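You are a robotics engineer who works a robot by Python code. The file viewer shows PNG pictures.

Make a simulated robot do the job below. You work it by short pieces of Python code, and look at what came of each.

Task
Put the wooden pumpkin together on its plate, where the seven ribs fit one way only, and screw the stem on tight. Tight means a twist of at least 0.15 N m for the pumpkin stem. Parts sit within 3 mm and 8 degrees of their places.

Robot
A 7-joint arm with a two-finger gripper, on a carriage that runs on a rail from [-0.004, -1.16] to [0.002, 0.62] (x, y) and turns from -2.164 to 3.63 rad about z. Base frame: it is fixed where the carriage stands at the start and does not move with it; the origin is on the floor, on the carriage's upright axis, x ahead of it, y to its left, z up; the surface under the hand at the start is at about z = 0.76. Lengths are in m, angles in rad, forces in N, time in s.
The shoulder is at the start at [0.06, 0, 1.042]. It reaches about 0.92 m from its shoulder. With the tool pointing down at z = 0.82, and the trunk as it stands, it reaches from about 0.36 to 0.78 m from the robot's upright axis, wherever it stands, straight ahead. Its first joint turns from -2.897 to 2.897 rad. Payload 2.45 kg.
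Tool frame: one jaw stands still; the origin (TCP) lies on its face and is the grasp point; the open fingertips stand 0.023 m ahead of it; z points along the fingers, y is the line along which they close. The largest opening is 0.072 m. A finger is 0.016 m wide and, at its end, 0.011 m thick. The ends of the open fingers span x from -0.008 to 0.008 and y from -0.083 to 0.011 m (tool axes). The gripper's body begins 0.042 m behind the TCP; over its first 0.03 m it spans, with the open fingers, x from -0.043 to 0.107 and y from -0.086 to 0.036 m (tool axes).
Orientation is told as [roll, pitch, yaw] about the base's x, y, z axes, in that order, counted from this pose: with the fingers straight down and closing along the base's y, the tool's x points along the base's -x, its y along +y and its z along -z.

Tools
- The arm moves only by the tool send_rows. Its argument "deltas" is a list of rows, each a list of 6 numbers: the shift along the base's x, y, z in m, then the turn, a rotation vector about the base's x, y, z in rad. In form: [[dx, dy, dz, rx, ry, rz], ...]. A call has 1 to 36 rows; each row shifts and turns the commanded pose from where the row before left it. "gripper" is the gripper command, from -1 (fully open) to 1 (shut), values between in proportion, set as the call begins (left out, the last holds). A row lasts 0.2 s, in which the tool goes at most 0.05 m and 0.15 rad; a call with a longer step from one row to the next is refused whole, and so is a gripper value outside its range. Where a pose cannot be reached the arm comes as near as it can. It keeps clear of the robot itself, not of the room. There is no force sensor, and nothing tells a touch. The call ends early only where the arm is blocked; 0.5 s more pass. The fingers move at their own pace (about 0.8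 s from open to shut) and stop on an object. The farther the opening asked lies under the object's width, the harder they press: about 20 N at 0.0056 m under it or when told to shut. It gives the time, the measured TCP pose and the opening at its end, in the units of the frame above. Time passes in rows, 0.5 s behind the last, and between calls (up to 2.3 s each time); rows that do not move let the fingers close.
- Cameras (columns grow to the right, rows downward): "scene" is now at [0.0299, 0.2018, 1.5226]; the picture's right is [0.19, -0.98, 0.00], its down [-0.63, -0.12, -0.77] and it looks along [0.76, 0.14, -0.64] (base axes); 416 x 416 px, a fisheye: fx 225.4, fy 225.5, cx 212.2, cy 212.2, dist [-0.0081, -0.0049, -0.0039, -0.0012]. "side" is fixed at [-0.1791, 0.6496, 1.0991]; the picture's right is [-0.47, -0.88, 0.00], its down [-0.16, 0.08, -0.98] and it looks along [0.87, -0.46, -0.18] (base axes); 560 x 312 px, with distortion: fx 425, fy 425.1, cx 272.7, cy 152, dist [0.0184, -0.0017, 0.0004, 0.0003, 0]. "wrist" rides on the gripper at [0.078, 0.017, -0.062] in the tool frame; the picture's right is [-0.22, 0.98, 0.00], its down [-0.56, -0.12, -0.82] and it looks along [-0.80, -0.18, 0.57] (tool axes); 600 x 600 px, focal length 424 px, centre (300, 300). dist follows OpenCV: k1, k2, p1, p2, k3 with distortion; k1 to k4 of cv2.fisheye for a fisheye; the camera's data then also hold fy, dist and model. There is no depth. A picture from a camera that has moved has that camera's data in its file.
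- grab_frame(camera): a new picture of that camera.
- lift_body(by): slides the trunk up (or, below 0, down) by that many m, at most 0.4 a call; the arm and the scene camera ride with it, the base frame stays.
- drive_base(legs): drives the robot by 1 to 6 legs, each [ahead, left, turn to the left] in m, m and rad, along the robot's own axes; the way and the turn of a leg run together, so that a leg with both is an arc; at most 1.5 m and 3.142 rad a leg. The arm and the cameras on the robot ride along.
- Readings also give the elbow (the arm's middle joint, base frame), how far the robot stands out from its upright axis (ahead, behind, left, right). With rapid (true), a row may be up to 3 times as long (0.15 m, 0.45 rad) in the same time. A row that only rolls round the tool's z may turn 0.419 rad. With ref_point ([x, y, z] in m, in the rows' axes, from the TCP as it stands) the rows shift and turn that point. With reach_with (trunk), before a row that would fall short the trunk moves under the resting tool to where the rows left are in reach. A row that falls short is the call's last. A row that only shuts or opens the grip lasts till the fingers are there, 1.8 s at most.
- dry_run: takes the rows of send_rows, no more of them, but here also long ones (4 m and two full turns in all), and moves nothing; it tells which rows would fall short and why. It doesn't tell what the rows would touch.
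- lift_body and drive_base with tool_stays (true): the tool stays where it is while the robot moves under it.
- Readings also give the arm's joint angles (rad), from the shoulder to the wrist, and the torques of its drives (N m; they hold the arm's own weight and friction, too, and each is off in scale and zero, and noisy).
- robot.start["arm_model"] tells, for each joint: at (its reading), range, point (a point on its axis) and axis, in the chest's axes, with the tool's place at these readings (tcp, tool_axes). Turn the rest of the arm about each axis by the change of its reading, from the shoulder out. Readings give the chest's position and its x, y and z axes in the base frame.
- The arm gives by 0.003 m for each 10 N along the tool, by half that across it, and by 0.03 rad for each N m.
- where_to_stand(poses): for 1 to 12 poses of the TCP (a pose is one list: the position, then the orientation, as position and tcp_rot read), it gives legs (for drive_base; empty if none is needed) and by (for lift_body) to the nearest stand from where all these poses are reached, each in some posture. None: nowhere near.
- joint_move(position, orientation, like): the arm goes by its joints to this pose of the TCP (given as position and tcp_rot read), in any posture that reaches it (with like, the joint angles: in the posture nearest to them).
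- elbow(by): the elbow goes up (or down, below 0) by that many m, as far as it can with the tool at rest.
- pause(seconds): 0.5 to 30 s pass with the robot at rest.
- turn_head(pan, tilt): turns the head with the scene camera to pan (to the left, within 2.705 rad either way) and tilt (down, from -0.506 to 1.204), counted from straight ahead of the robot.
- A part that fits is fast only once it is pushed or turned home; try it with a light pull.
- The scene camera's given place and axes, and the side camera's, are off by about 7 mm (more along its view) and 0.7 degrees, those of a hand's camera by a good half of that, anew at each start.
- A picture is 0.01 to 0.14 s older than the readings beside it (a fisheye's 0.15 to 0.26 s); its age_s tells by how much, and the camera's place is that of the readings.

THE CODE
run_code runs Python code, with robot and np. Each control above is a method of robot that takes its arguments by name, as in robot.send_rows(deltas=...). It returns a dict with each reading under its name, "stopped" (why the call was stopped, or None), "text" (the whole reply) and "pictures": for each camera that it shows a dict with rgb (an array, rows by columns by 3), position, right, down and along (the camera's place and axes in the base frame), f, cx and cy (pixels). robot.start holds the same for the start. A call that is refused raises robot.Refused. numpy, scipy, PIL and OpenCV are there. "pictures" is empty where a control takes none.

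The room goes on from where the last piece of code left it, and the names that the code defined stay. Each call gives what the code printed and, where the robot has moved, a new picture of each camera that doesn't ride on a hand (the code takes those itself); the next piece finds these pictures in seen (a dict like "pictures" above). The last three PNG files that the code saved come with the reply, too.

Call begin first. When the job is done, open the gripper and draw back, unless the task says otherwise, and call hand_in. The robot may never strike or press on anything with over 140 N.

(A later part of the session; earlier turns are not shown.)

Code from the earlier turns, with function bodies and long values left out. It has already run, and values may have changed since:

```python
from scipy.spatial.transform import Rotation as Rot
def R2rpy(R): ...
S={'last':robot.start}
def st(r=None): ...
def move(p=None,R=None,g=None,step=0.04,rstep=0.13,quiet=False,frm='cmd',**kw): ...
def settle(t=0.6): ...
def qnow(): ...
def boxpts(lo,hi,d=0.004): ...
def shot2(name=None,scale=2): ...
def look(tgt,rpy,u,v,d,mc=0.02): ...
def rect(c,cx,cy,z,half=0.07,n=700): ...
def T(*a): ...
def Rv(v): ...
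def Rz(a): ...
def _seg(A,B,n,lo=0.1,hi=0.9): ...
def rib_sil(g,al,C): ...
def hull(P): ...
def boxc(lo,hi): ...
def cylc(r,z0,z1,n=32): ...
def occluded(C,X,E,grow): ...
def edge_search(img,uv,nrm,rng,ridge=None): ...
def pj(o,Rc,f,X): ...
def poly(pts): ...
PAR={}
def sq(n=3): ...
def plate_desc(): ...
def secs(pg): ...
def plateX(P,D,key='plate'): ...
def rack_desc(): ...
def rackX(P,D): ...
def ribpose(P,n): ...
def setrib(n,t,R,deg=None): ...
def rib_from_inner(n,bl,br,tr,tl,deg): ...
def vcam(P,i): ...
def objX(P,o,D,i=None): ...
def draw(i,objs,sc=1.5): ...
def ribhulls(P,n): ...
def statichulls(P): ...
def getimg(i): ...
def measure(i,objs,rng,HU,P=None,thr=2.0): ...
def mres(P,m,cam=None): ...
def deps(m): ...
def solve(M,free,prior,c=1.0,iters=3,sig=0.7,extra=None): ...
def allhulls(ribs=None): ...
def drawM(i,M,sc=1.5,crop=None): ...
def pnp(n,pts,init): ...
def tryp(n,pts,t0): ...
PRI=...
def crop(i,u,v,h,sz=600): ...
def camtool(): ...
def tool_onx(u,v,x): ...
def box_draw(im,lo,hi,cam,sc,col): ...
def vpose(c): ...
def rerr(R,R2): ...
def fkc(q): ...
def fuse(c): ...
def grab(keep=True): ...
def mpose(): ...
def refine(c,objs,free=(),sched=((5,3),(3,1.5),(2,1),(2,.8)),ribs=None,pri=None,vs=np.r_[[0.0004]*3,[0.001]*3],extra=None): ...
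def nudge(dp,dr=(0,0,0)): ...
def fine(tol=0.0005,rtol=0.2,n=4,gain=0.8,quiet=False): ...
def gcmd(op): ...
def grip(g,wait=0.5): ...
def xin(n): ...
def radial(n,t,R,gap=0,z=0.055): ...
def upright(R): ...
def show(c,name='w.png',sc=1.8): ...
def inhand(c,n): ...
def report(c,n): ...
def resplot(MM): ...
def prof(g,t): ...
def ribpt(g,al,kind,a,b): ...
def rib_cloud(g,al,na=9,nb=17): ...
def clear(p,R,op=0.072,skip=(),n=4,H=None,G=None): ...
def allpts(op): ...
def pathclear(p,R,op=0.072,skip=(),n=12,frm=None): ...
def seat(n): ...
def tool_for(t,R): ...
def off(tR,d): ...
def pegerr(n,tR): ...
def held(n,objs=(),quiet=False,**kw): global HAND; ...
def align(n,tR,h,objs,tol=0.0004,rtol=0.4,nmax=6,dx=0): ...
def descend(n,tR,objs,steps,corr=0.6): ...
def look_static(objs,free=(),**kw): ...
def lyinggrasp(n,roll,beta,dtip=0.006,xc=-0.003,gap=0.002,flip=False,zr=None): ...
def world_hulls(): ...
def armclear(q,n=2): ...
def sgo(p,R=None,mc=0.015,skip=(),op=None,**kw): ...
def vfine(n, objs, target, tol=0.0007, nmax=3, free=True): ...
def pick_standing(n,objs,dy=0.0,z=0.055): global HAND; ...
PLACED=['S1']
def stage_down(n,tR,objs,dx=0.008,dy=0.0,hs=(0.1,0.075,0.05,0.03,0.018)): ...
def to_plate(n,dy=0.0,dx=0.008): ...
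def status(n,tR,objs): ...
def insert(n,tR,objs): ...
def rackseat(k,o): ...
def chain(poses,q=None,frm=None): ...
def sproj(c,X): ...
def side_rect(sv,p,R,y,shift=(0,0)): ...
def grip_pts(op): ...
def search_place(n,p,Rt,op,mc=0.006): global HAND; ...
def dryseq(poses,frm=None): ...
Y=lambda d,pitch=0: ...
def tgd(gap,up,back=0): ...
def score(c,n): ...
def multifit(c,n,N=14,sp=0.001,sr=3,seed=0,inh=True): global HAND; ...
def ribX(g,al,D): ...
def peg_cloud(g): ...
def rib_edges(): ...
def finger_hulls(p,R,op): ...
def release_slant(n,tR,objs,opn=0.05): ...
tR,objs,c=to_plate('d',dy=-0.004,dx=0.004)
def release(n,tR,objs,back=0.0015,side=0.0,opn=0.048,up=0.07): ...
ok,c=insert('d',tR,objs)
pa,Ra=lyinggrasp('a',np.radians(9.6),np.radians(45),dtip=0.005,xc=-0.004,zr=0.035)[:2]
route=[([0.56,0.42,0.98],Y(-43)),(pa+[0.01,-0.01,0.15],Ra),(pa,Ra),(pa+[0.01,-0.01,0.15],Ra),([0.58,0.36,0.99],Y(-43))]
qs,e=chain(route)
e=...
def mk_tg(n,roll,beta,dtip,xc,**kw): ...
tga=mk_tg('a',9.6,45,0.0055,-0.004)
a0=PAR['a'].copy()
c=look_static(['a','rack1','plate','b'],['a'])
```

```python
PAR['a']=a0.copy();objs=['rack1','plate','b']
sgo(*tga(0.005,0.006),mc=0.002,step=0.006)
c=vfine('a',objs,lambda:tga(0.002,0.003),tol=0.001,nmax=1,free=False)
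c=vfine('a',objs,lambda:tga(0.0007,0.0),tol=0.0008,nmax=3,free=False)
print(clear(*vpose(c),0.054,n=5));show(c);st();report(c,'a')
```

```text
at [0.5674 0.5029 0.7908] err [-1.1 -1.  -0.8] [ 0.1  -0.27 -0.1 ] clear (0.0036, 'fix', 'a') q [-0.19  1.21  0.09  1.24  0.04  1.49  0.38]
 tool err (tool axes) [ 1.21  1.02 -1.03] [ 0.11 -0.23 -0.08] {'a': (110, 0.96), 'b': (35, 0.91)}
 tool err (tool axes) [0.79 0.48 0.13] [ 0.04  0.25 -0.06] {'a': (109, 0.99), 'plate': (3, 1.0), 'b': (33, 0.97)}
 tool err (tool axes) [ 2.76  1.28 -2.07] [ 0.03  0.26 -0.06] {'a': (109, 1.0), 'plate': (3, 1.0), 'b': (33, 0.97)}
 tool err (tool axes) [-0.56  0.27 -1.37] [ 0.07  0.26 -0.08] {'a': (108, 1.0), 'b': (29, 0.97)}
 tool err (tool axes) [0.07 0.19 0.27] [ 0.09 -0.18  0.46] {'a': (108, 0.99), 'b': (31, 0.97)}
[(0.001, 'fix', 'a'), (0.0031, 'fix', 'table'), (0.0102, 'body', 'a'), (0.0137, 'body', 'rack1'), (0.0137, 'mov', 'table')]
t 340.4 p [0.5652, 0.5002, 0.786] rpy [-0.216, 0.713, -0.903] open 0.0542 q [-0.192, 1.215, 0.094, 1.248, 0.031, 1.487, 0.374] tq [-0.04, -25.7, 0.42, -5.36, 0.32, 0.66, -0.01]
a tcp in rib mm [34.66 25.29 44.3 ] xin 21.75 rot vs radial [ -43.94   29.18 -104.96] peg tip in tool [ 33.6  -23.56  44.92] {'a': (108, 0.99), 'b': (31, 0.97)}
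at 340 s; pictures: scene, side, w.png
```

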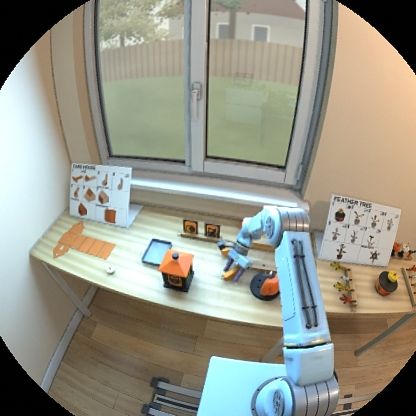

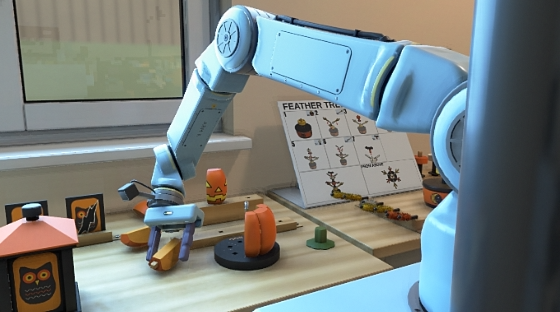

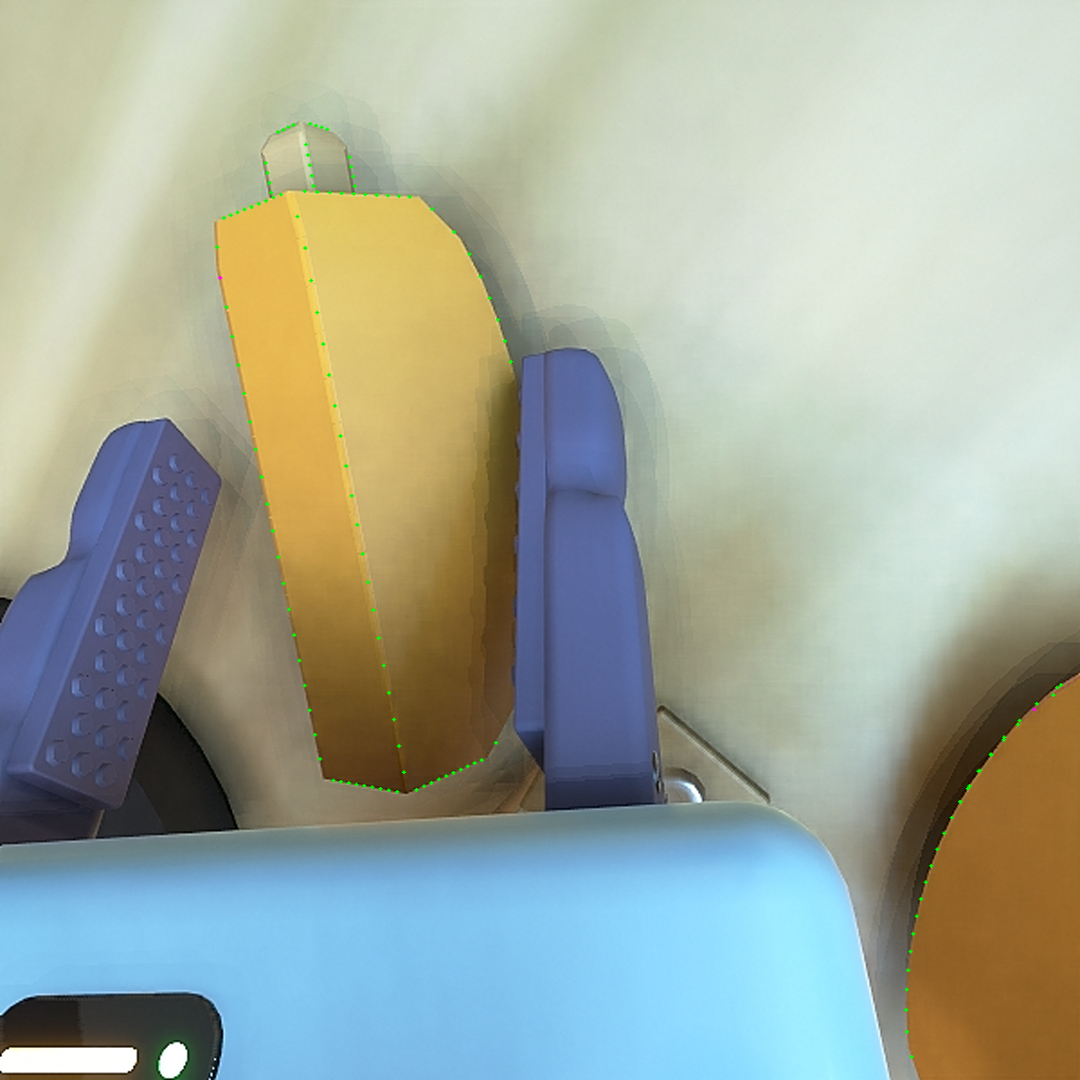

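```python
grip(gcmd(0.042));grip(1)
HAND=inhand(c,'a');S['held']='a';c=held('a',sched=((10,6),(6,3),(3,1.5),(2,1)))
move(S['cmd'][0]+[0,0,0.02],step=0.004,quiet=True);settle()
c=held('a',sched=((8,4),(5,3),(3,1.5),(2,1)));multifit(c,'a',N=6);show(c);st();print(ribpose(PAR,'a')[0])
```

```text
opening 0.0425
opening 0.0339
a tcp in rib mm [34.6  23.73 44.86] xin 21.75 rot vs radial [ -44.18   30.38 -105.9 ] peg tip in tool [ 34.3  -23.05  44.49] {'a': (99, 0.88)}
a tcp in rib mm [34.7  23.73 44.82] xin 21.75 rot vs radial [ -44.35   30.28 -106.11] peg tip in tool [ 34.32 -23.01  44.46] {'a': (99, 0.9)}
79.3 [-0.  0.  0.] [0. 0. 0.]
79.3 [-0. -0. -0.] [ 0. -0.  0.]
79.2 [-0. -0. -0.] [-0.02  0.01  0.02]
79.0 [-0.1 -0.2  0.1] [ 2.1  -1.83  0.34]
78.9 [0. 0. 0.] [ 0.02 -0.01 -0.01]
a tcp in rib mm [33.84 23.8  44.74] xin 21.75 rot vs radial [ -43.66   30.6  -104.13] peg tip in tool [ 34.29 -22.77  44.52] {'a': (99, 0.9)}
t 345.0 p [0.565, 0.4992, 0.8071] rpy [-0.216, 0.713, -0.903] open 0.0339 q [-0.188, 1.175, 0.094, 1.265, 0.021, 1.511, 0.374] tq [-1.09, -26.04, 0.59, -6.06, 0.35, 0.64, -0.02]
[0.5121 0.5087 0.8335]
at 345 s; pictures: scene, side, w.png
```

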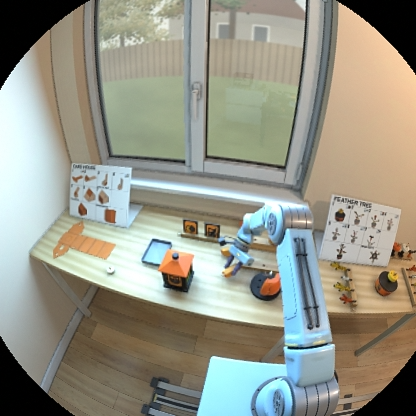

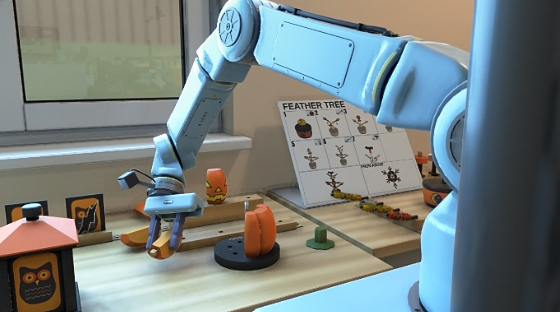

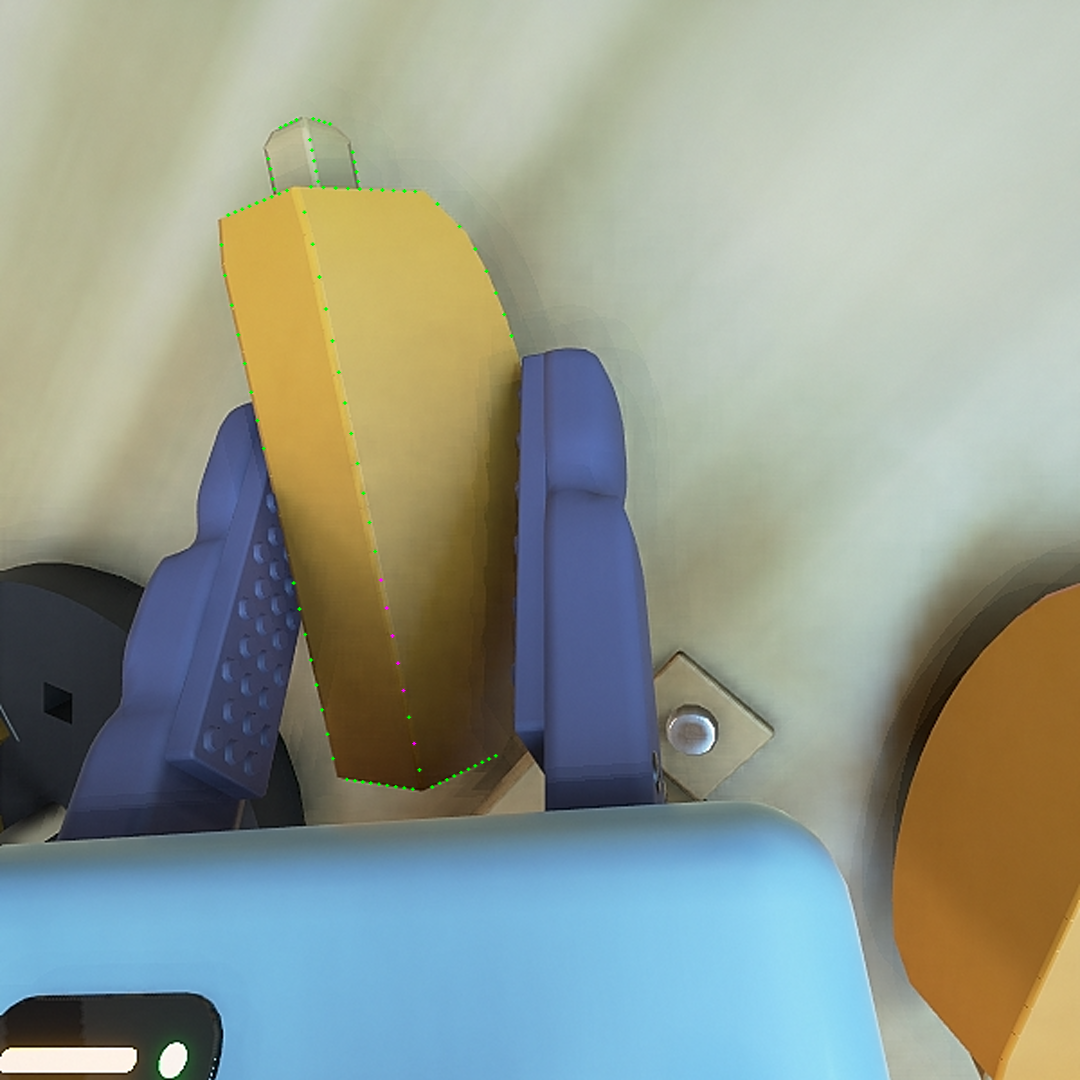

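```python
sgo(*route[3],mc=0.005,step=0.025);sgo(*route[4],rstep=0.08)
tR=rackseat(0,1);pp,Rp=tool_for(*tR);yaw=np.degrees(np.arctan2(-Rp[1,0],-Rp[0,0]))
sgo([0.59,0.24,0.99],Y(yaw),rstep=0.08);sgo(pp+[0,0,0.13],Rp,rstep=0.08);print(dryseq([(pp,Rp)]))
sgo(pp+[0,0,0.04],Rp,step=0.015,mc=0.012);fine(tol=0.001,n=2)
objs=['rack1','plate','S1','S2','b']
c,e,er=status('a',tR,objs);print((vpose(c)[0]-c['fp'])*1000,c['fit']);multifit(c,'a',N=6)
S['cmd']=vpose(c);move(S['cmd'][0]+[0,0,-0.022],step=0.006,quiet=True);settle()
c=align('a',tR,0.014,objs,tol=0.0005,rtol=0.8);print((vpose(c)[0]-c['fp'])*1000,c['fit'],clear(*vpose(c),0.034));show(c)
```

```text
at [0.576  0.4899 0.9368] err [-0.7 -1.7  0.4] [-0.34 -0.24 -0.09] clear (0.0299, 'rib', 'table') q [-0.17  0.97  0.1   1.27 -0.09  1.75  0.37]
at [0.5806 0.3595 0.9911] err [ 0.6 -0.5  1.1] [-0.06  0.11 -0.32] clear (0.0333, 'rib', 'rod') q [-0.25  0.6  -0.15  1.7  -0.16  1.    0.55]
at [0.5912 0.2387 0.9911] err [ 1.2 -1.3  1.1] [ 0.24 -0.03 -0.48] clear (0.0587, 'rib', 'rod') q [ 0.31  0.62  0.33  1.68 -0.52  1.03 -1.34]
at [0.5868 0.2181 0.9526] err [ 0.  -1.1  0.9] [ 0.33 -0.01 -0.2 ] clear (0.0832, 'rib', 'S3') q [ 0.96  0.94  0.91  1.81  0.01  0.7  -1.86]
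every row is in reach
at [0.5867 0.2183 0.8651] err [-0.1 -0.9  3.4] [ 0.28  0.   -0.2 ] clear (0.0289, 'rib', 'rack1') q [ 0.93  1.11  0.85  1.81 -0.01  0.55 -1.88]
fine 2 err mm [-0.22  0.15 -1.02] [-0.14  0.01  0.36]
peg [-0.3 -0.5 39.4] rot [-0.5 -0.1 -0.1] tcp [33.6 23.7 45. ] op 0.0339 fit (106, 0.96) (49, 1.0) tq2 -21.47
[ 0.3355 -0.78    0.4462] {'a': (106, 0.96), 'rack1': (76, 0.87), 'plate': (49, 1.0), 'S1': (22, 1.0), 'b': (183, 0.95)}
84.6 [ 0. -0. -0.] [0. 0. 0.]
84.6 [-0. -0. -0.] [ 0.  0. -0.]
84.6 [ 0.  0. -0.] [ 0. -0.  0.]
84.6 [ 0.  0. -0.] [ 0. -0.  0.]
84.6 [ 0. -0. -0.] [-0. -0.  0.]
a tcp in rib mm [33.58 23.74 44.99] xin 21.75 rot vs radial [ -42.94   30.75 -103.96] peg tip in tool [ 34.03 -22.98  44.88] {'a': (106, 0.96), 'rack1': (76, 0.87), 'plate': (49, 1.0), 'S1': (22, 1.0), 'b': (183, 0.95)}
peg [-1.6 -0.5 14.2] rot [-0.3  0.1 -0.3] tcp [33.5 23.8 44.9] op 0.0339 fit (106, 0.99) (76, 1.0) tq2 -21.85
peg [-0.4 -0.4 14.3] rot [-0.4  0.1 -0.2] tcp [33.5 23.8 44.9] op 0.0339 fit (106, 0.97) (76, 1.0) tq2 -21.51
[-0.9219 -0.4916 -0.9269] {'a': (106, 0.97), 'rack1': (92, 0.91), 'plate': (76, 1.0), 'S1': (29, 1.0), 'b': (146, 0.97)} [(0.0032, 'rib', 'rack1'), (0.0212, 'rib', 'table'), (0.0268, 'cam', 'stem'), (0.0338, 'cam', 'feathers')]
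at 366 s; pictures: scene, side, w.png
```

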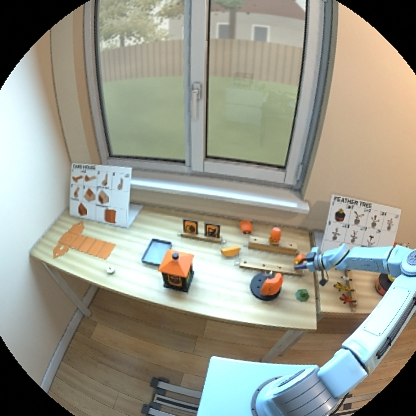

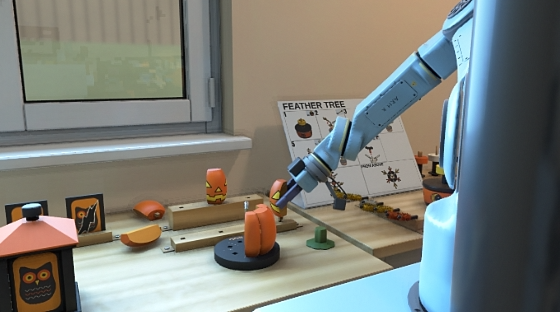

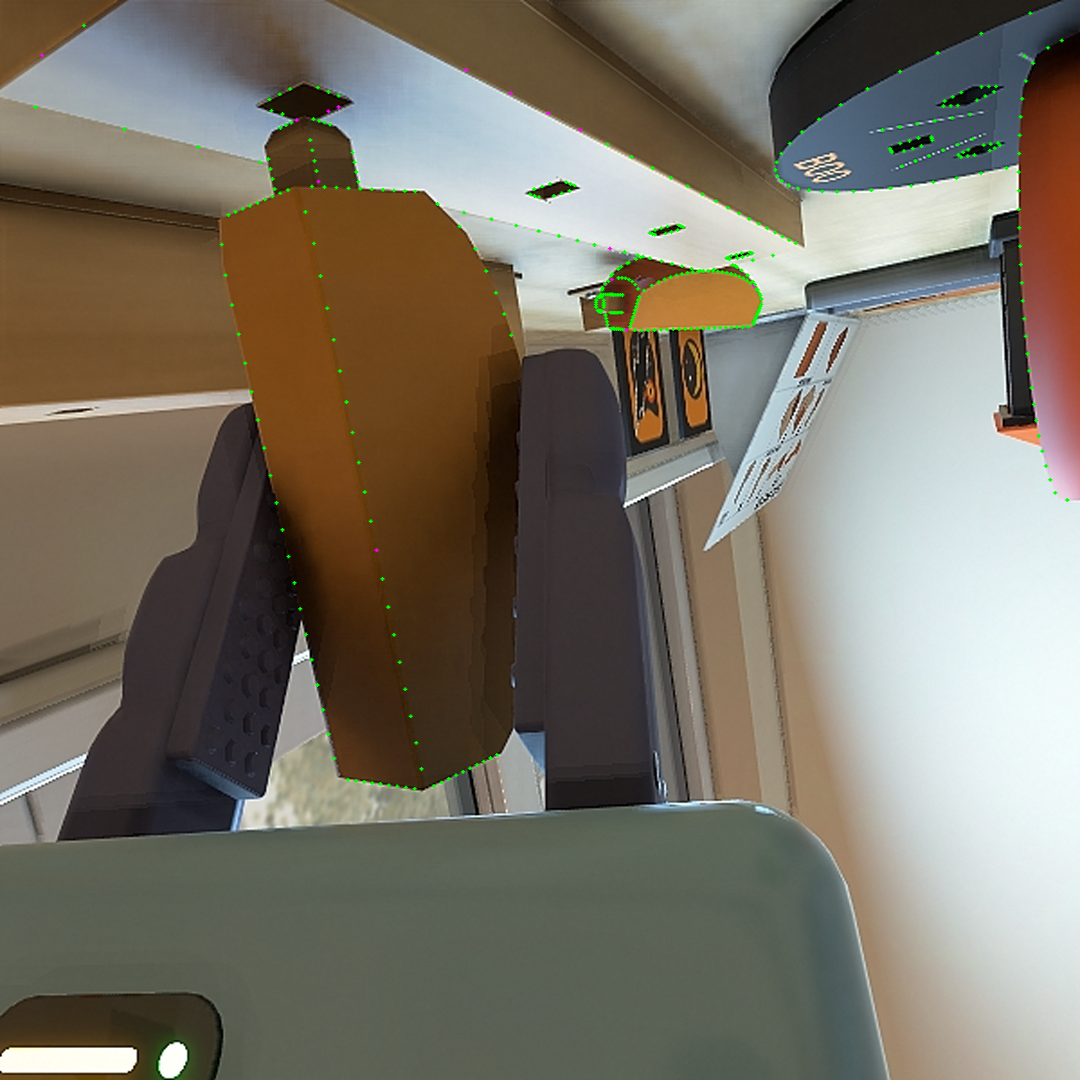

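```python
c=descend('a',tR,objs,[0.002,0.0015,0.002,0.002,0.003,0.003],corr=0.5);print(S['lag'],clear(*vpose(c),0.034));show(c)
```

```text
peg [ 0.4 -0.  12.1] rot [-0.1  0.3 -0.3] tcp [33.5 23.8 44.8] op 0.0339 fit (106, 1.0) (76, 1.0) tq2 -22.14
peg [-0.   1.2 11. ] rot [ 0.1  0.5 -0.4] tcp [33.5 23.8 44.7] op 0.0339 fit (106, 1.0) (76, 1.0) tq2 -21.96
peg [0.3 0.3 9.4] rot [-0.2  0.3 -0.3] tcp [33.5 23.8 44.8] op 0.0339 fit (98, 0.98) (74, 1.0) tq2 -22.14
peg [0.2 0.2 7.7] rot [-0.3 -0.  -0.1] tcp [33.6 23.7 44.9] op 0.0339 fit (98, 0.98) (68, 1.0) tq2 -21.34
peg [0.2 0.2 4.6] rot [-0.3  0.  -0.2] tcp [33.6 23.8 44.9] op 0.0339 fit (89, 1.0) (68, 1.0) tq2 -22.32
peg [0.1 0.3 1.6] rot [-0.3  0.1 -0.2] tcp [33.5 23.8 44.9] op 0.0339 fit (85, 1.0) (68, 1.0) tq2 -22.44
0.0008176685512411436 [(0.0, 'rib', 'rack1'), (0.0085, 'rib', 'table'), (0.0179, 'cam', 'stem'), (0.0243, 'mov', 'rack1')]
at 372 s; pictures: scene, side, w.png
```

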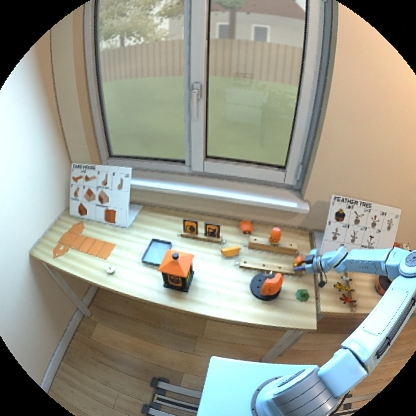

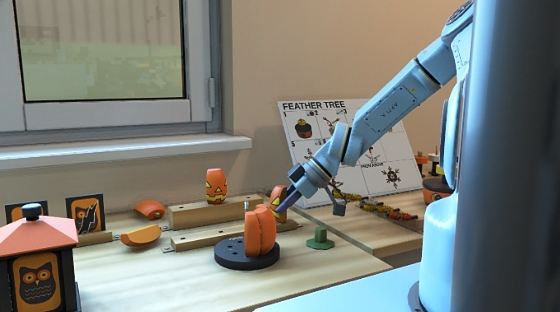

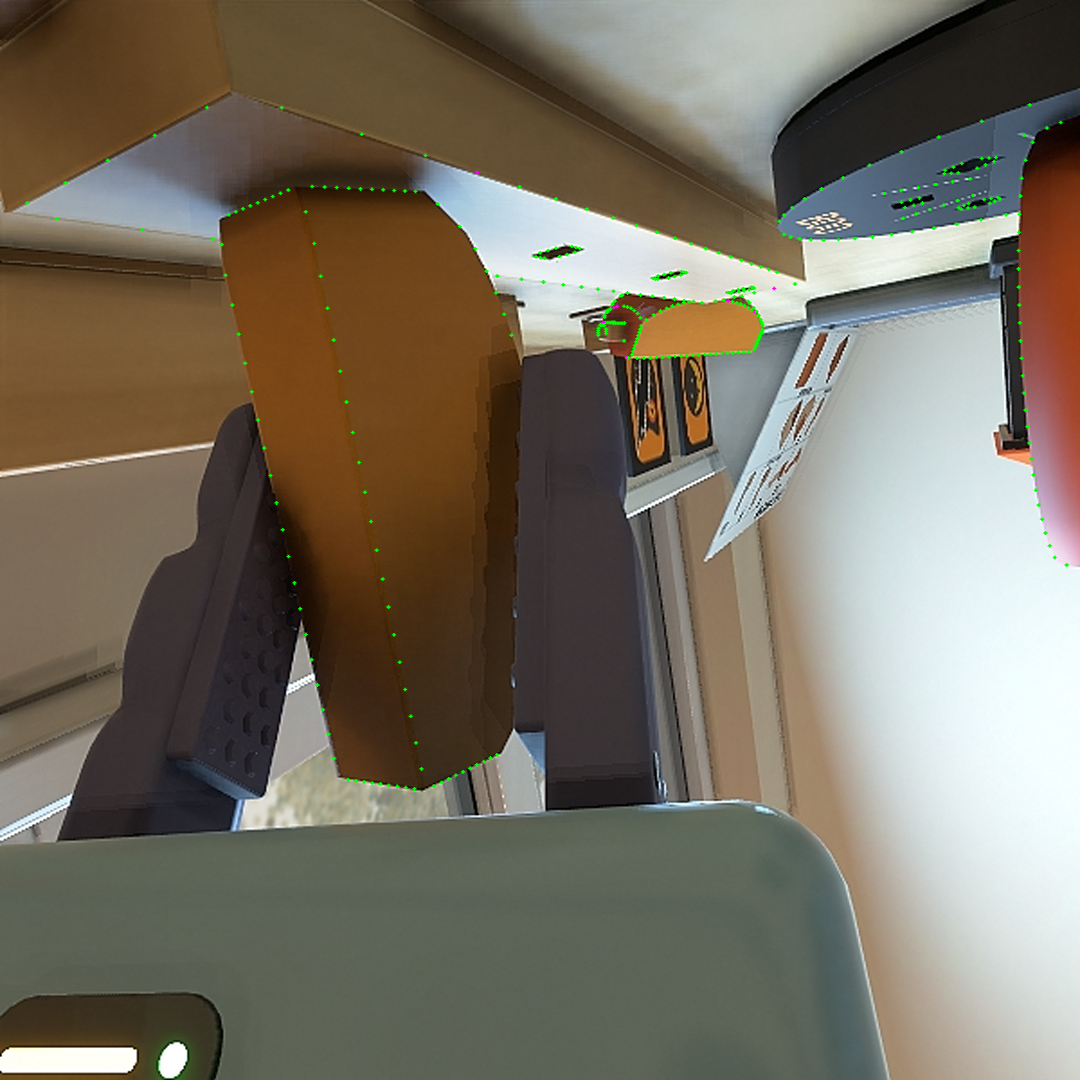

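```python
nudge([0,0,-0.0014]);c,e,er=status('a',tR,objs);S['cmd']=vpose(c)
c=release_slant('a',tR,objs,opn=0.052)
setrib('a',*tR);p,Rg=radial('a',*tR,0.004)
sgo([0.6,0.23,0.98],Y(30),rstep=0.1);sgo([0.6,0.23,0.98],Y(-80));sgo(p+[0,0,0.13],Rg)
c=pick_standing('a',['rack1','plate','S1','S3','S2'],dy=0.0015);show(c)
```

```text
peg [0.2 0.2 0.1] rot [-0.4 -0.  -0.2] tcp [33.6 23.7 44.9] op 0.0339 fit (85, 0.99) (67, 1.0) tq2 -21.18
opening 0.0519
at [0.5676 0.182  0.8648] err [0.2 1.6 1. ] [-0.11  0.41  0.1 ] clear (0.0036, 'fix', 'a') q [ 1.01  1.1   0.85  1.82 -0.06  0.62 -1.93]
stands: peg err [0.2 0.  0.2] [-0.4 -0.6 -0.4] {'a': (95, 0.98), 'rack1': (77, 0.96), 'plate': (63, 1.0), 'S1': (49, 0.98), 'S2': (83, 1.0), 'b': (181, 0.99)}
at [0.5681 0.1806 0.9637] err [ 0.7  0.2 -0. ] [-0.07  0.52  0.03] clear (0.0233, 'mov', 'a') q [ 1.06  0.92  0.94  1.81 -0.05  0.79 -1.89]
at [0.6007 0.231  0.9804] err [0.7 1.  0.4] [ 0.1   0.1  -0.19] clear (0.0727, 'cam', 'a') q [ 0.19  0.64  0.14  1.64 -0.38  1.01 -0.79]
at [0.6011 0.2319 0.9807] err [1.1 1.9 0.7] [ 0.15  0.05 -0.29] clear (0.0866, 'mov', 'rod') q [-0.15  0.66 -0.37  1.64  0.02  1.04  0.8 ]
at [0.6125 0.2044 0.9613] err [ 2.   1.4 -0.7] [ 0.12 -0.12 -0.25] clear (0.0713, 'mov', 'rod') q [-0.37  0.86 -0.85  1.6   0.4   1.2   2.13]
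at [0.6113 0.204  0.8925] err [ 2.3  1.  -1.4] [ 0.08 -0.12 -0.18] clear (0.0159, 'fix', 'a') q [-0.34  0.96 -0.79  1.64  0.54  1.06  2.1 ]
 tool err (tool axes) [ 1.94 -0.5   1.84] [ 0.08 -0.11 -1.26] {'a': (154, 0.98), 'rack1': (36, 1.0), 'plate': (74, 0.97), 'S1': (137, 0.98), 'S3': (58, 0.98)}
 tool err (tool axes) [-0.56  0.03 -0.65] [ 0.1  -0.08 -0.3 ] {'a': (157, 0.99), 'rack1': (33, 1.0), 'plate': (80, 0.97), 'S1': (121, 0.99), 'S3': (58, 0.97)}
at [0.61   0.2038 0.8338] err [0.6 0.5 1.6] [ 0.15 -0.08 -0.33] clear (0.004, 'fix', 'a') q [-0.3   1.04 -0.72  1.65  0.66  0.95  2.06]
 tool err (tool axes) [ 0.98  3.29 -1.33] [ 0.14 -0.11 -0.38] {'a': (134, 0.96), 'rack1': (31, 0.94), 'plate': (11, 1.0), 'S1': (63, 0.97), 'S3': (11, 1.0)}
 tool err (tool axes) [ 0.33  0.13 -0.32] [-0.37 -0.24  0.21] {'a': (124, 0.98), 'rack1': (31, 0.97), 'plate': (13, 1.0), 'S1': (68, 0.97), 'S3': (9, 1.0)}
opening 0.0441
opening 0.0339
a tcp in rib mm [22.03  1.06 55.02] xin 21.75 rot vs radial [-0.14  0.14  0.38] peg tip in tool [  1.3  -11.12  66.07] {'a': (125, 0.98), 'rack1': (31, 0.97), 'plate': (55, 1.0), 'S1': (15, 0.93), 'S3': (9, 1.0)}
a tcp in rib mm [22.05  1.08 55.02] xin 21.75 rot vs radial [-0.14  0.16  0.3 ] peg tip in tool [  1.33 -11.11  66.06] {'a': (125, 0.98), 'rack1': (42, 1.0), 'plate': (66, 1.0), 'S1': (12, 0.92), 'S3': (15, 1.0)}
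rib z 0.7976888721889984
at 402 s; pictures: scene, side, w.png
```

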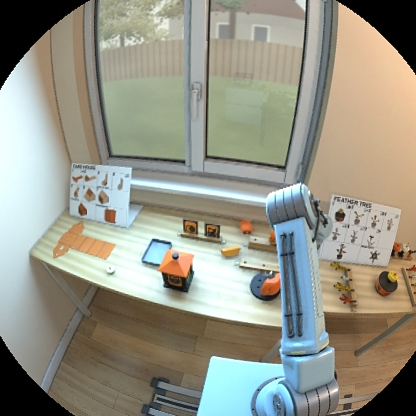

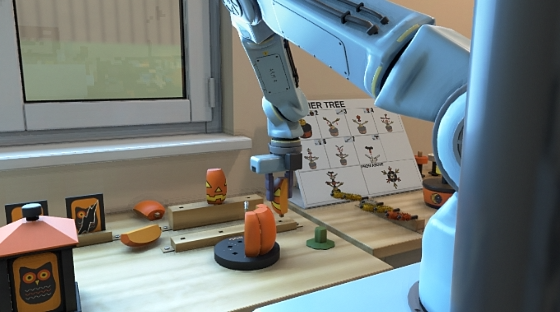

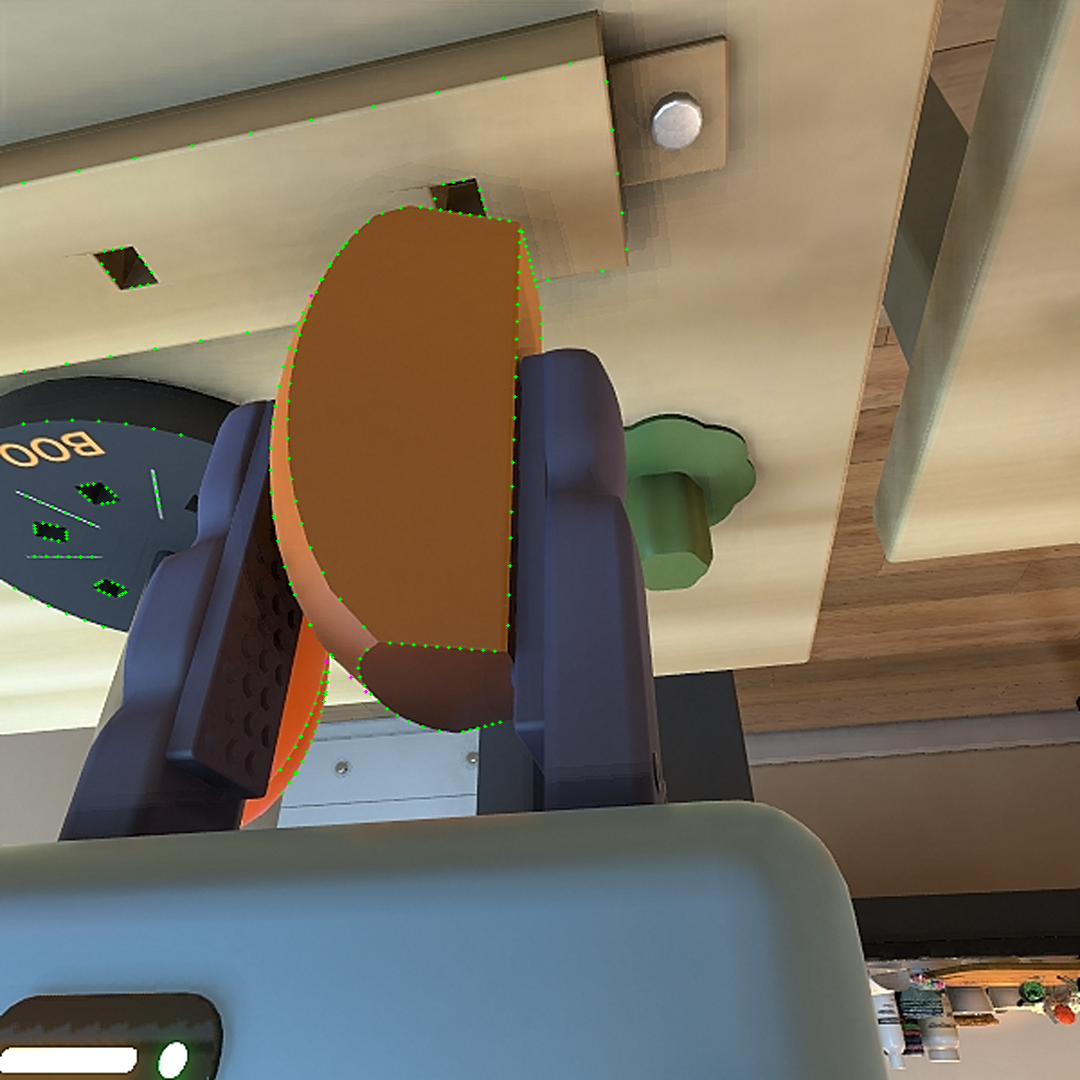

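```python
S['H0']=None
def held(n,objs=(),quiet=False,**kw):
    global HAND
    c=grab();setrib(n,c['fp']+c['fR']@HAND[0],c['fR']@HAND[1]);PRI[n]=(None,np.r_[[0.002]*3,[0.05]*3]);key='v%d'%c['id'];extra=None
    if S['H0'] is not None and S['H0'][0]==n:
        H0=S['H0'][1];cen=np.array([0.035,0,0.04])
        def fn(P):
            d=P[key];pt=c['fp']+d[:3];Rt=Rv(d[3:])@c['fR'];t,R=ribpose(P,n)
            return np.r_[(Rt.T@(t+R@cen-pt)-H0[0]-H0[1]@cen)/0.0002,Rot.from_matrix(Rt.T@R@H0[1].T).as_rotvec()/0.003]
        extra=[([key,n],fn)]
    refine(c,[n]+list(objs),free=[n]+list(kw.pop('free',[])),extra=extra,**kw);HAND=inhand(c,n)
    if not quiet: report(c,n)
    return c
S['H0']=('a',HAND)
p=S['cmd'][0].copy();p[2]=0.975;sgo(p,mc=0.004,step=0.02)
sgo([0.58,0.26,0.975],Y(-70),rstep=0.1)
tR,objs,c=to_plate('a',dy=0.003,dx=0.005)
c=align('a',off(tR,[0,0.001,0]),0.015,objs,dx=0.0,tol=0.0008,nmax=2)
c=align('a',tR,0.0135,objs,tol=0.0005,nmax=4);show(c);print(clear(*vpose(c),0.034),c['fit'])
```

```text
at [0.61   0.2087 0.9744] err [ 0.6  1.4 -0.6] [-0.05  0.55  0.04] clear (0.0193, 'rib', 'rack1') q [-0.39  0.84 -0.86  1.6   0.36  1.23  2.11]
at [0.5788 0.2591 0.9751] err [-1.2 -0.9  0.1] [-0.56 -0.17 -0.18] clear (0.049, 'rib', 'rod') q [-0.2   0.62 -0.35  1.75  0.01  0.95  0.72]
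at [0.5788 0.2591 0.975 ] err [-1.2 -0.9  0. ] [-0.56 -0.17 -0.18] clear (0.049, 'rib', 'rod') q [-0.2   0.62 -0.35  1.75  0.01  0.95  0.72]
at [0.5339 0.3238 0.9608] err [ 0.5 -1.7 -0.2] [ 0.   -0.35 -0.25] clear (0.0305, 'rib', 'rod') q [ 0.04  0.54  0.18  1.92 -0.35  0.78 -0.67]
fine 2 err mm [-0.33  0.48 -0.26] [-0.07  0.16 -0.29]
peg [  4.3   2.7 129.5] rot [-0.1  0.1 -0.3] tcp [22.1  1.1 55. ] op 0.0339 fit (125, 0.98) (48, 1.0) tq2 -18.12
peg [ 4.7  2.9 99.1] rot [-0.1  0.1 -0.3] tcp [22.1  1.1 55. ] op 0.0339 fit (125, 0.98) (47, 1.0) tq2 -19.09
peg [ 3.3  2.4 75.7] rot [-0.1  0.1 -0.3] tcp [22.1  1.1 55. ] op 0.0339 fit (125, 0.98) (32, 1.0) tq2 -18.82
peg [ 3.3 -0.6 75.7] rot [-0.1  0.1 -0.3] tcp [22.1  1.1 55. ] op 0.0339 fit (125, 0.98) (32, 1.0) tq2 -18.82
peg [ 5.5  0.1 75.6] rot [-0.1  0.1 -0.3] tcp [22.1  1.1 55. ] op 0.0339 fit (125, 0.98) (33, 1.0) tq2 -19.86
peg [ 5.9  3.2 49.3] rot [-0.1  0.  -0.3] tcp [22.1  1.1 55. ] op 0.0339 fit (98, 0.98) (14, 1.0) tq2 -19.89
peg [ 5.5  3.1 30.2] rot [-0.1 -0.  -0.3] tcp [22.   1.1 55. ] op 0.0339 fit (85, 1.0) (7, 1.0) tq2 -20.52
peg [ 5.1  2.6 17.1] rot [-0.2 -0.  -0.3] tcp [22.   1.1 55.1] op 0.0339 fit (75, 0.99) (3, 1.0) tq2 -20.9
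peg [ 5.1  1.6 17.1] rot [-0.2 -0.  -0.3] tcp [22.   1.1 55.1] op 0.0339 fit (75, 0.99) (3, 1.0) tq2 -20.9
peg [ 0.8  0.6 15. ] rot [0.1 0.4 0.2] tcp [22.   1.1 55. ] op 0.0339 fit (64, 0.98) (14, 1.0) tq2 -20.42
peg [-0.1  0.5 15. ] rot [ 0.3 -0.2  0.2] tcp [22.   1.1 55. ] op 0.0339 fit (62, 0.98) (14, 1.0) tq2 -20.65
peg [-0.1  1.5 15. ] rot [ 0.3 -0.2  0.2] tcp [22.   1.1 55. ] op 0.0339 fit (62, 0.97) (14, 1.0) tq2 -20.65
peg [-0.1 -1.1 14.3] rot [-0.2 -0.  -0.3] tcp [22.   1.1 55. ] op 0.0339 fit (62, 0.98) (3, 1.0) tq2 -20.91
peg [-0.2 -1.  13.2] rot [-0.2  0.   0.2] tcp [22.   1.1 55. ] op 0.0339 fit (61, 0.97) (3, 0.67) tq2 -20.69
peg [ 0.3 -0.1 15.1] rot [-0.2  0.   0.2] tcp [22.   1.1 55. ] op 0.0339 fit (63, 1.0) (13, 1.0) tq2 -20.17
peg [-1.1  0.7 13.5] rot [-0.2 -0.   0.3] tcp [22.   1.1 55. ] op 0.0339 fit (59, 0.98) (15, 1.0) tq2 -20.17
[(0.0014, 'rib', 'S1'), (0.0021, 'fix', 'rod'), (0.0025, 'rib', 'plate'), (0.0027, 'fix', 'S1')] {'a': (59, 0.98), 'rack1': (15, 1.0), 'S1': (62, 0.89), 'S3': (65, 0.92), 'd': (13, 0.77)}
at 433 s; pictures: scene, side, w.png
```

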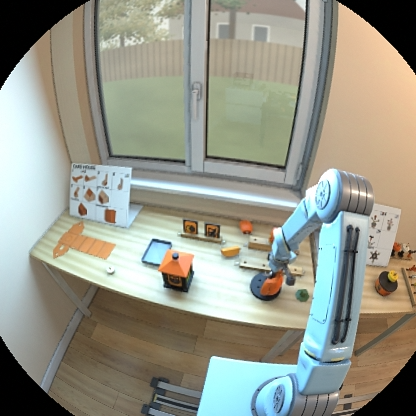

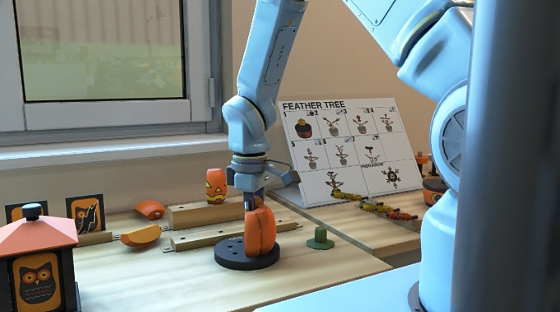

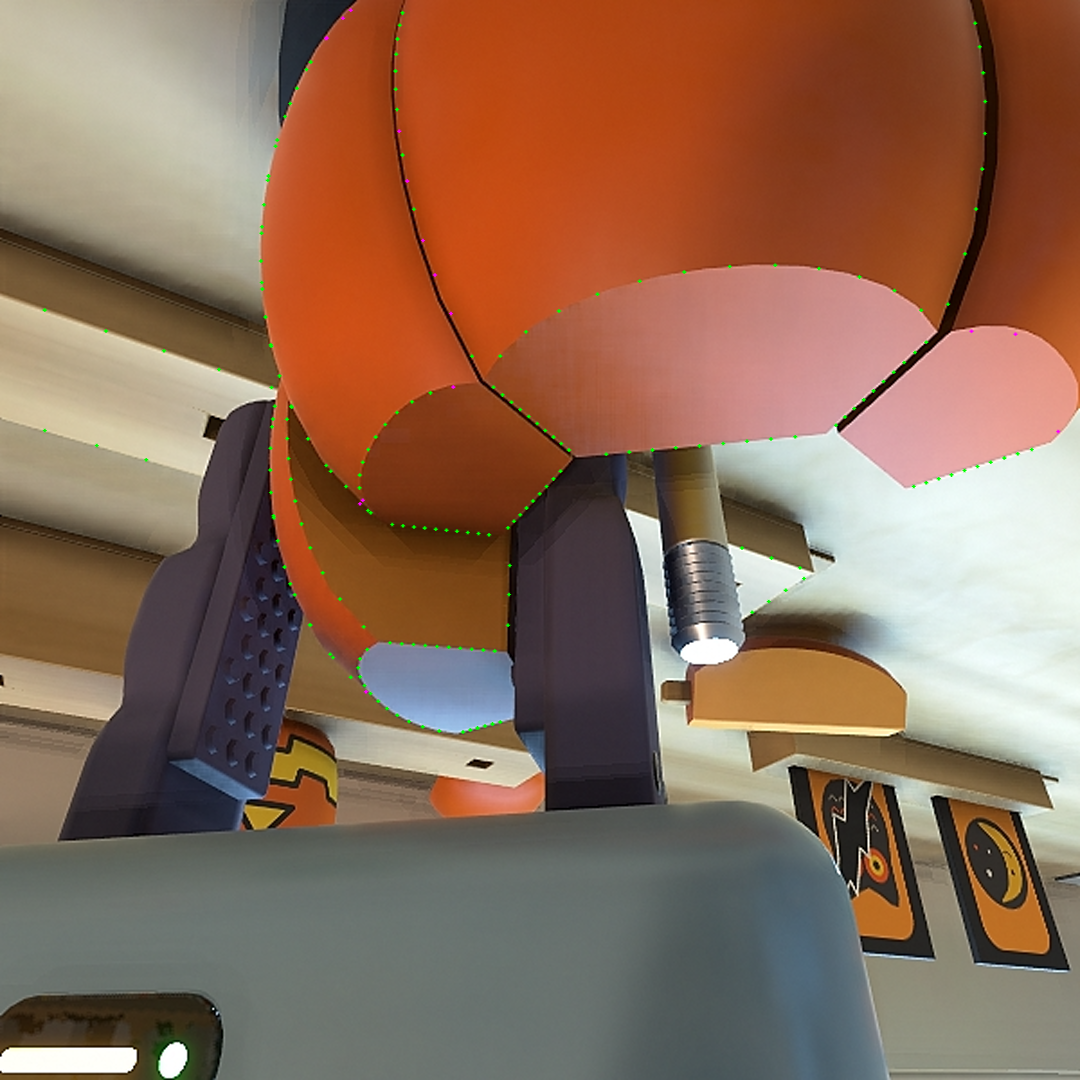

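```python
def trim(n,tR,objs,tol=0.0006,nmax=5,gain=0.5):
    c,e,er=status(n,tR,objs)
    for k in range(nmax):
        if np.abs(e[:2]).max()<tol: break
        nudge(tR[1]@np.r_[-gain*e[:2],0]);c,e,er=status(n,tR,objs)
    S['cmd']=vpose(c);return c
c=trim('a',tR,objs)
ok,c=insert('a',tR,objs);print(ok);show(c)
```

```text
peg [-1.1  0.7 13.5] rot [-0.2 -0.   0.3] tcp [22.   1.1 55. ] op 0.0339 fit (59, 0.98) (15, 1.0) tq2 -20.17
peg [-0.3  0.2 13.4] rot [-0.2  0.   0.2] tcp [22.   1.1 55. ] op 0.0339 fit (61, 0.98) (13, 1.0) tq2 -20.44
peg [-1.1  0.7 12.3] rot [-0.2 -0.   0.2] tcp [22.   1.1 55. ] op 0.0339 fit (58, 0.98) (15, 1.0) tq2 -20.54
peg [-0.4 -0.3  9.9] rot [-0.2  0.   0.2] tcp [22.   1.1 55. ] op 0.0339 fit (57, 0.98) (3, 1.0) tq2 -20.69
peg [ 0.4 -0.4  8.5] rot [-0.   0.1  0.2] tcp [22.   1.2 55. ] op 0.0339 fit (57, 0.98) (4, 1.0) tq2 -20.28
peg [ 0.3 -0.4  6.3] rot [-0.1  0.   0.2] tcp [22.   1.2 55. ] op 0.0339 fit (54, 0.98) (3, 0.33) tq2 -20.6
peg [ 0.4 -0.1  2.3] rot [-0.1  0.2  0.2] tcp [22.   1.1 55. ] op 0.0339 fit (46, 0.93) (4, 0.5) tq2 -20.34
peg [0.4 0.2 0.4] rot [-0.3  0.1  0.1] tcp [22.1  1.1 55. ] op 0.0339 fit (42, 0.95) (3, 1.0) tq2 -20.38
True
at 440 s; pictures: scene, side, w.png
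```

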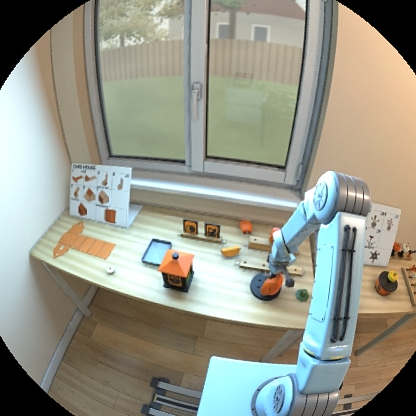

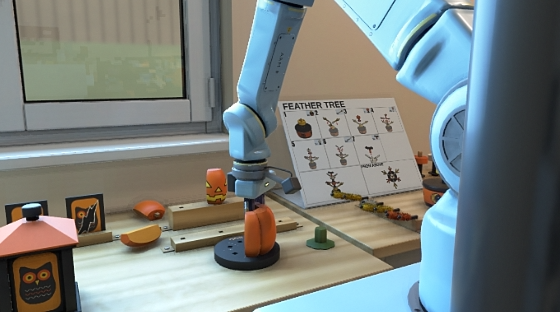

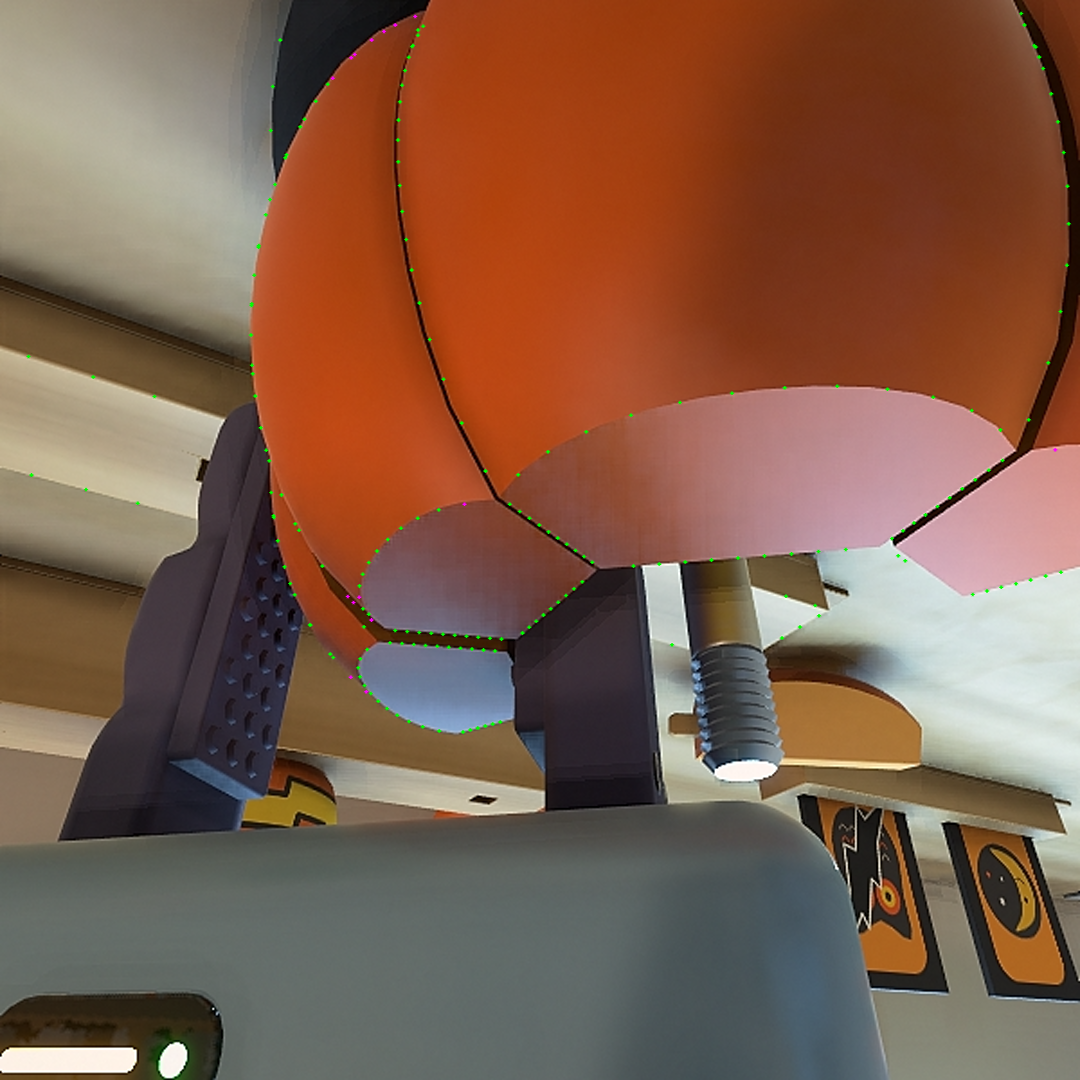

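```python
c=release('a',tR,objs,back=0.0012,side=0.002);PLACED.append('a');show(c);setrib('a',*tR);S['H0']=None
def lyinggrasp(n,roll,beta,dtip=0.006,xc=-0.003,gap=0.002,flip=False,zr=None,ref=1):
    t,R=ribpose(PAR,n);za=R[:,2];h=-za;y=np.cross(h,[0,0,1.]);y/=np.linalg.norm(y);dn=np.cross(h,y)
    y,dn=y*np.cos(roll)+dn*np.sin(roll),dn*np.cos(roll)-y*np.sin(roll)
    if flip: y=-y
    z=np.cos(beta)*h+np.sin(beta)*dn;Rt=np.c_[np.cross(y,z),y,z]
    W=rib_cloud(PAR['g'],PAR['al'+n][0],41,79)@R.T+t;s=W@y
    P1=W[s>s.max()-0.00005].mean(0);P2=W[s<s.min()+0.00005].mean(0)
    P=P1 if ref==1 else P2+y*((P1-P2)@y)
    if zr is not None: P=P+za*(zr-(P-t)@za)
    p=P+gap*y-xc*Rt[:,0]-(0.023-dtip)*z
    return p,Rt,Rt.T@(P1-p),Rt.T@(P2-p),R.T@(P1-t),R.T@(P2-t)
for roll,beta,dt in[(11.5,90,0.0055),(9,90,0.006),(11.5,80,0.005)]:
    p,Rt,c1,c2,r1,r2=lyinggrasp('b',np.radians(roll),np.radians(beta),dtip=dt,xc=0,zr=0.035,flip=True,ref=2)
    print(roll,beta,np.round(np.degrees(R2rpy(Rt))),'c1',np.round(c1*1000,1),'c2',np.round(c2*1000,1),clear(p,Rt,0.052,skip=('b',),n=6))
```

```text
opening 0.048
gap 1.0 peg err [0.54 0.4  0.12] [ 0.13 -0.24  0.2 ] [(0.0012, 'fix', 'a'), (0.002, 'fix', 'rod'), (0.0044, 'fix', 'S1')]
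after: peg err [ 0.83  0.74 -0.07] [ 0.18 -0.25 -0.07] {'a': (65, 1.0), 'plate': (11, 1.0), 'rack1': (53, 1.0), 'S1': (53, 0.96), 'S3': (44, 0.3), 'd': (43, 0.98)}
11.5 90 [ 12.   3. -60.] c1 [ 7. -2. 30.] c2 [  0.  -39.4  17.5] [(0.0, 'mov', 'tab1'), (0.0024, 'mov', 'table'), (0.0148, 'mov', 'rack1'), (0.0151, 'fix', 'table'), (0.0229, 'fix', 'cardrack'), (0.0374, 'body', 'cards')]
9 90 [  9.   3. -60.] c1 [ 0.  -2.  31.7] c2 [  0.  -40.1  17. ] [(0.0, 'mov', 'tab1'), (0.003, 'mov', 'table'), (0.013, 'fix', 'table'), (0.0154, 'mov', 'rack1'), (0.022, 'fix', 'cardrack'), (0.0335, 'body', 'cards')]
11.5 80 [ 12.  -7. -62.] c1 [ 9.1 -2.  29.1] c2 [  0.  -39.4  18. ] [(0.0, 'mov', 'tab1'), (0.0025, 'mov', 'table'), (0.0151, 'fix', 'table'), (0.0165, 'mov', 'rack1'), (0.0228, 'fix', 'cardrack'), (0.0338, 'wrist', 'roof')]
at 446 s; pictures: scene, side, w.png
```

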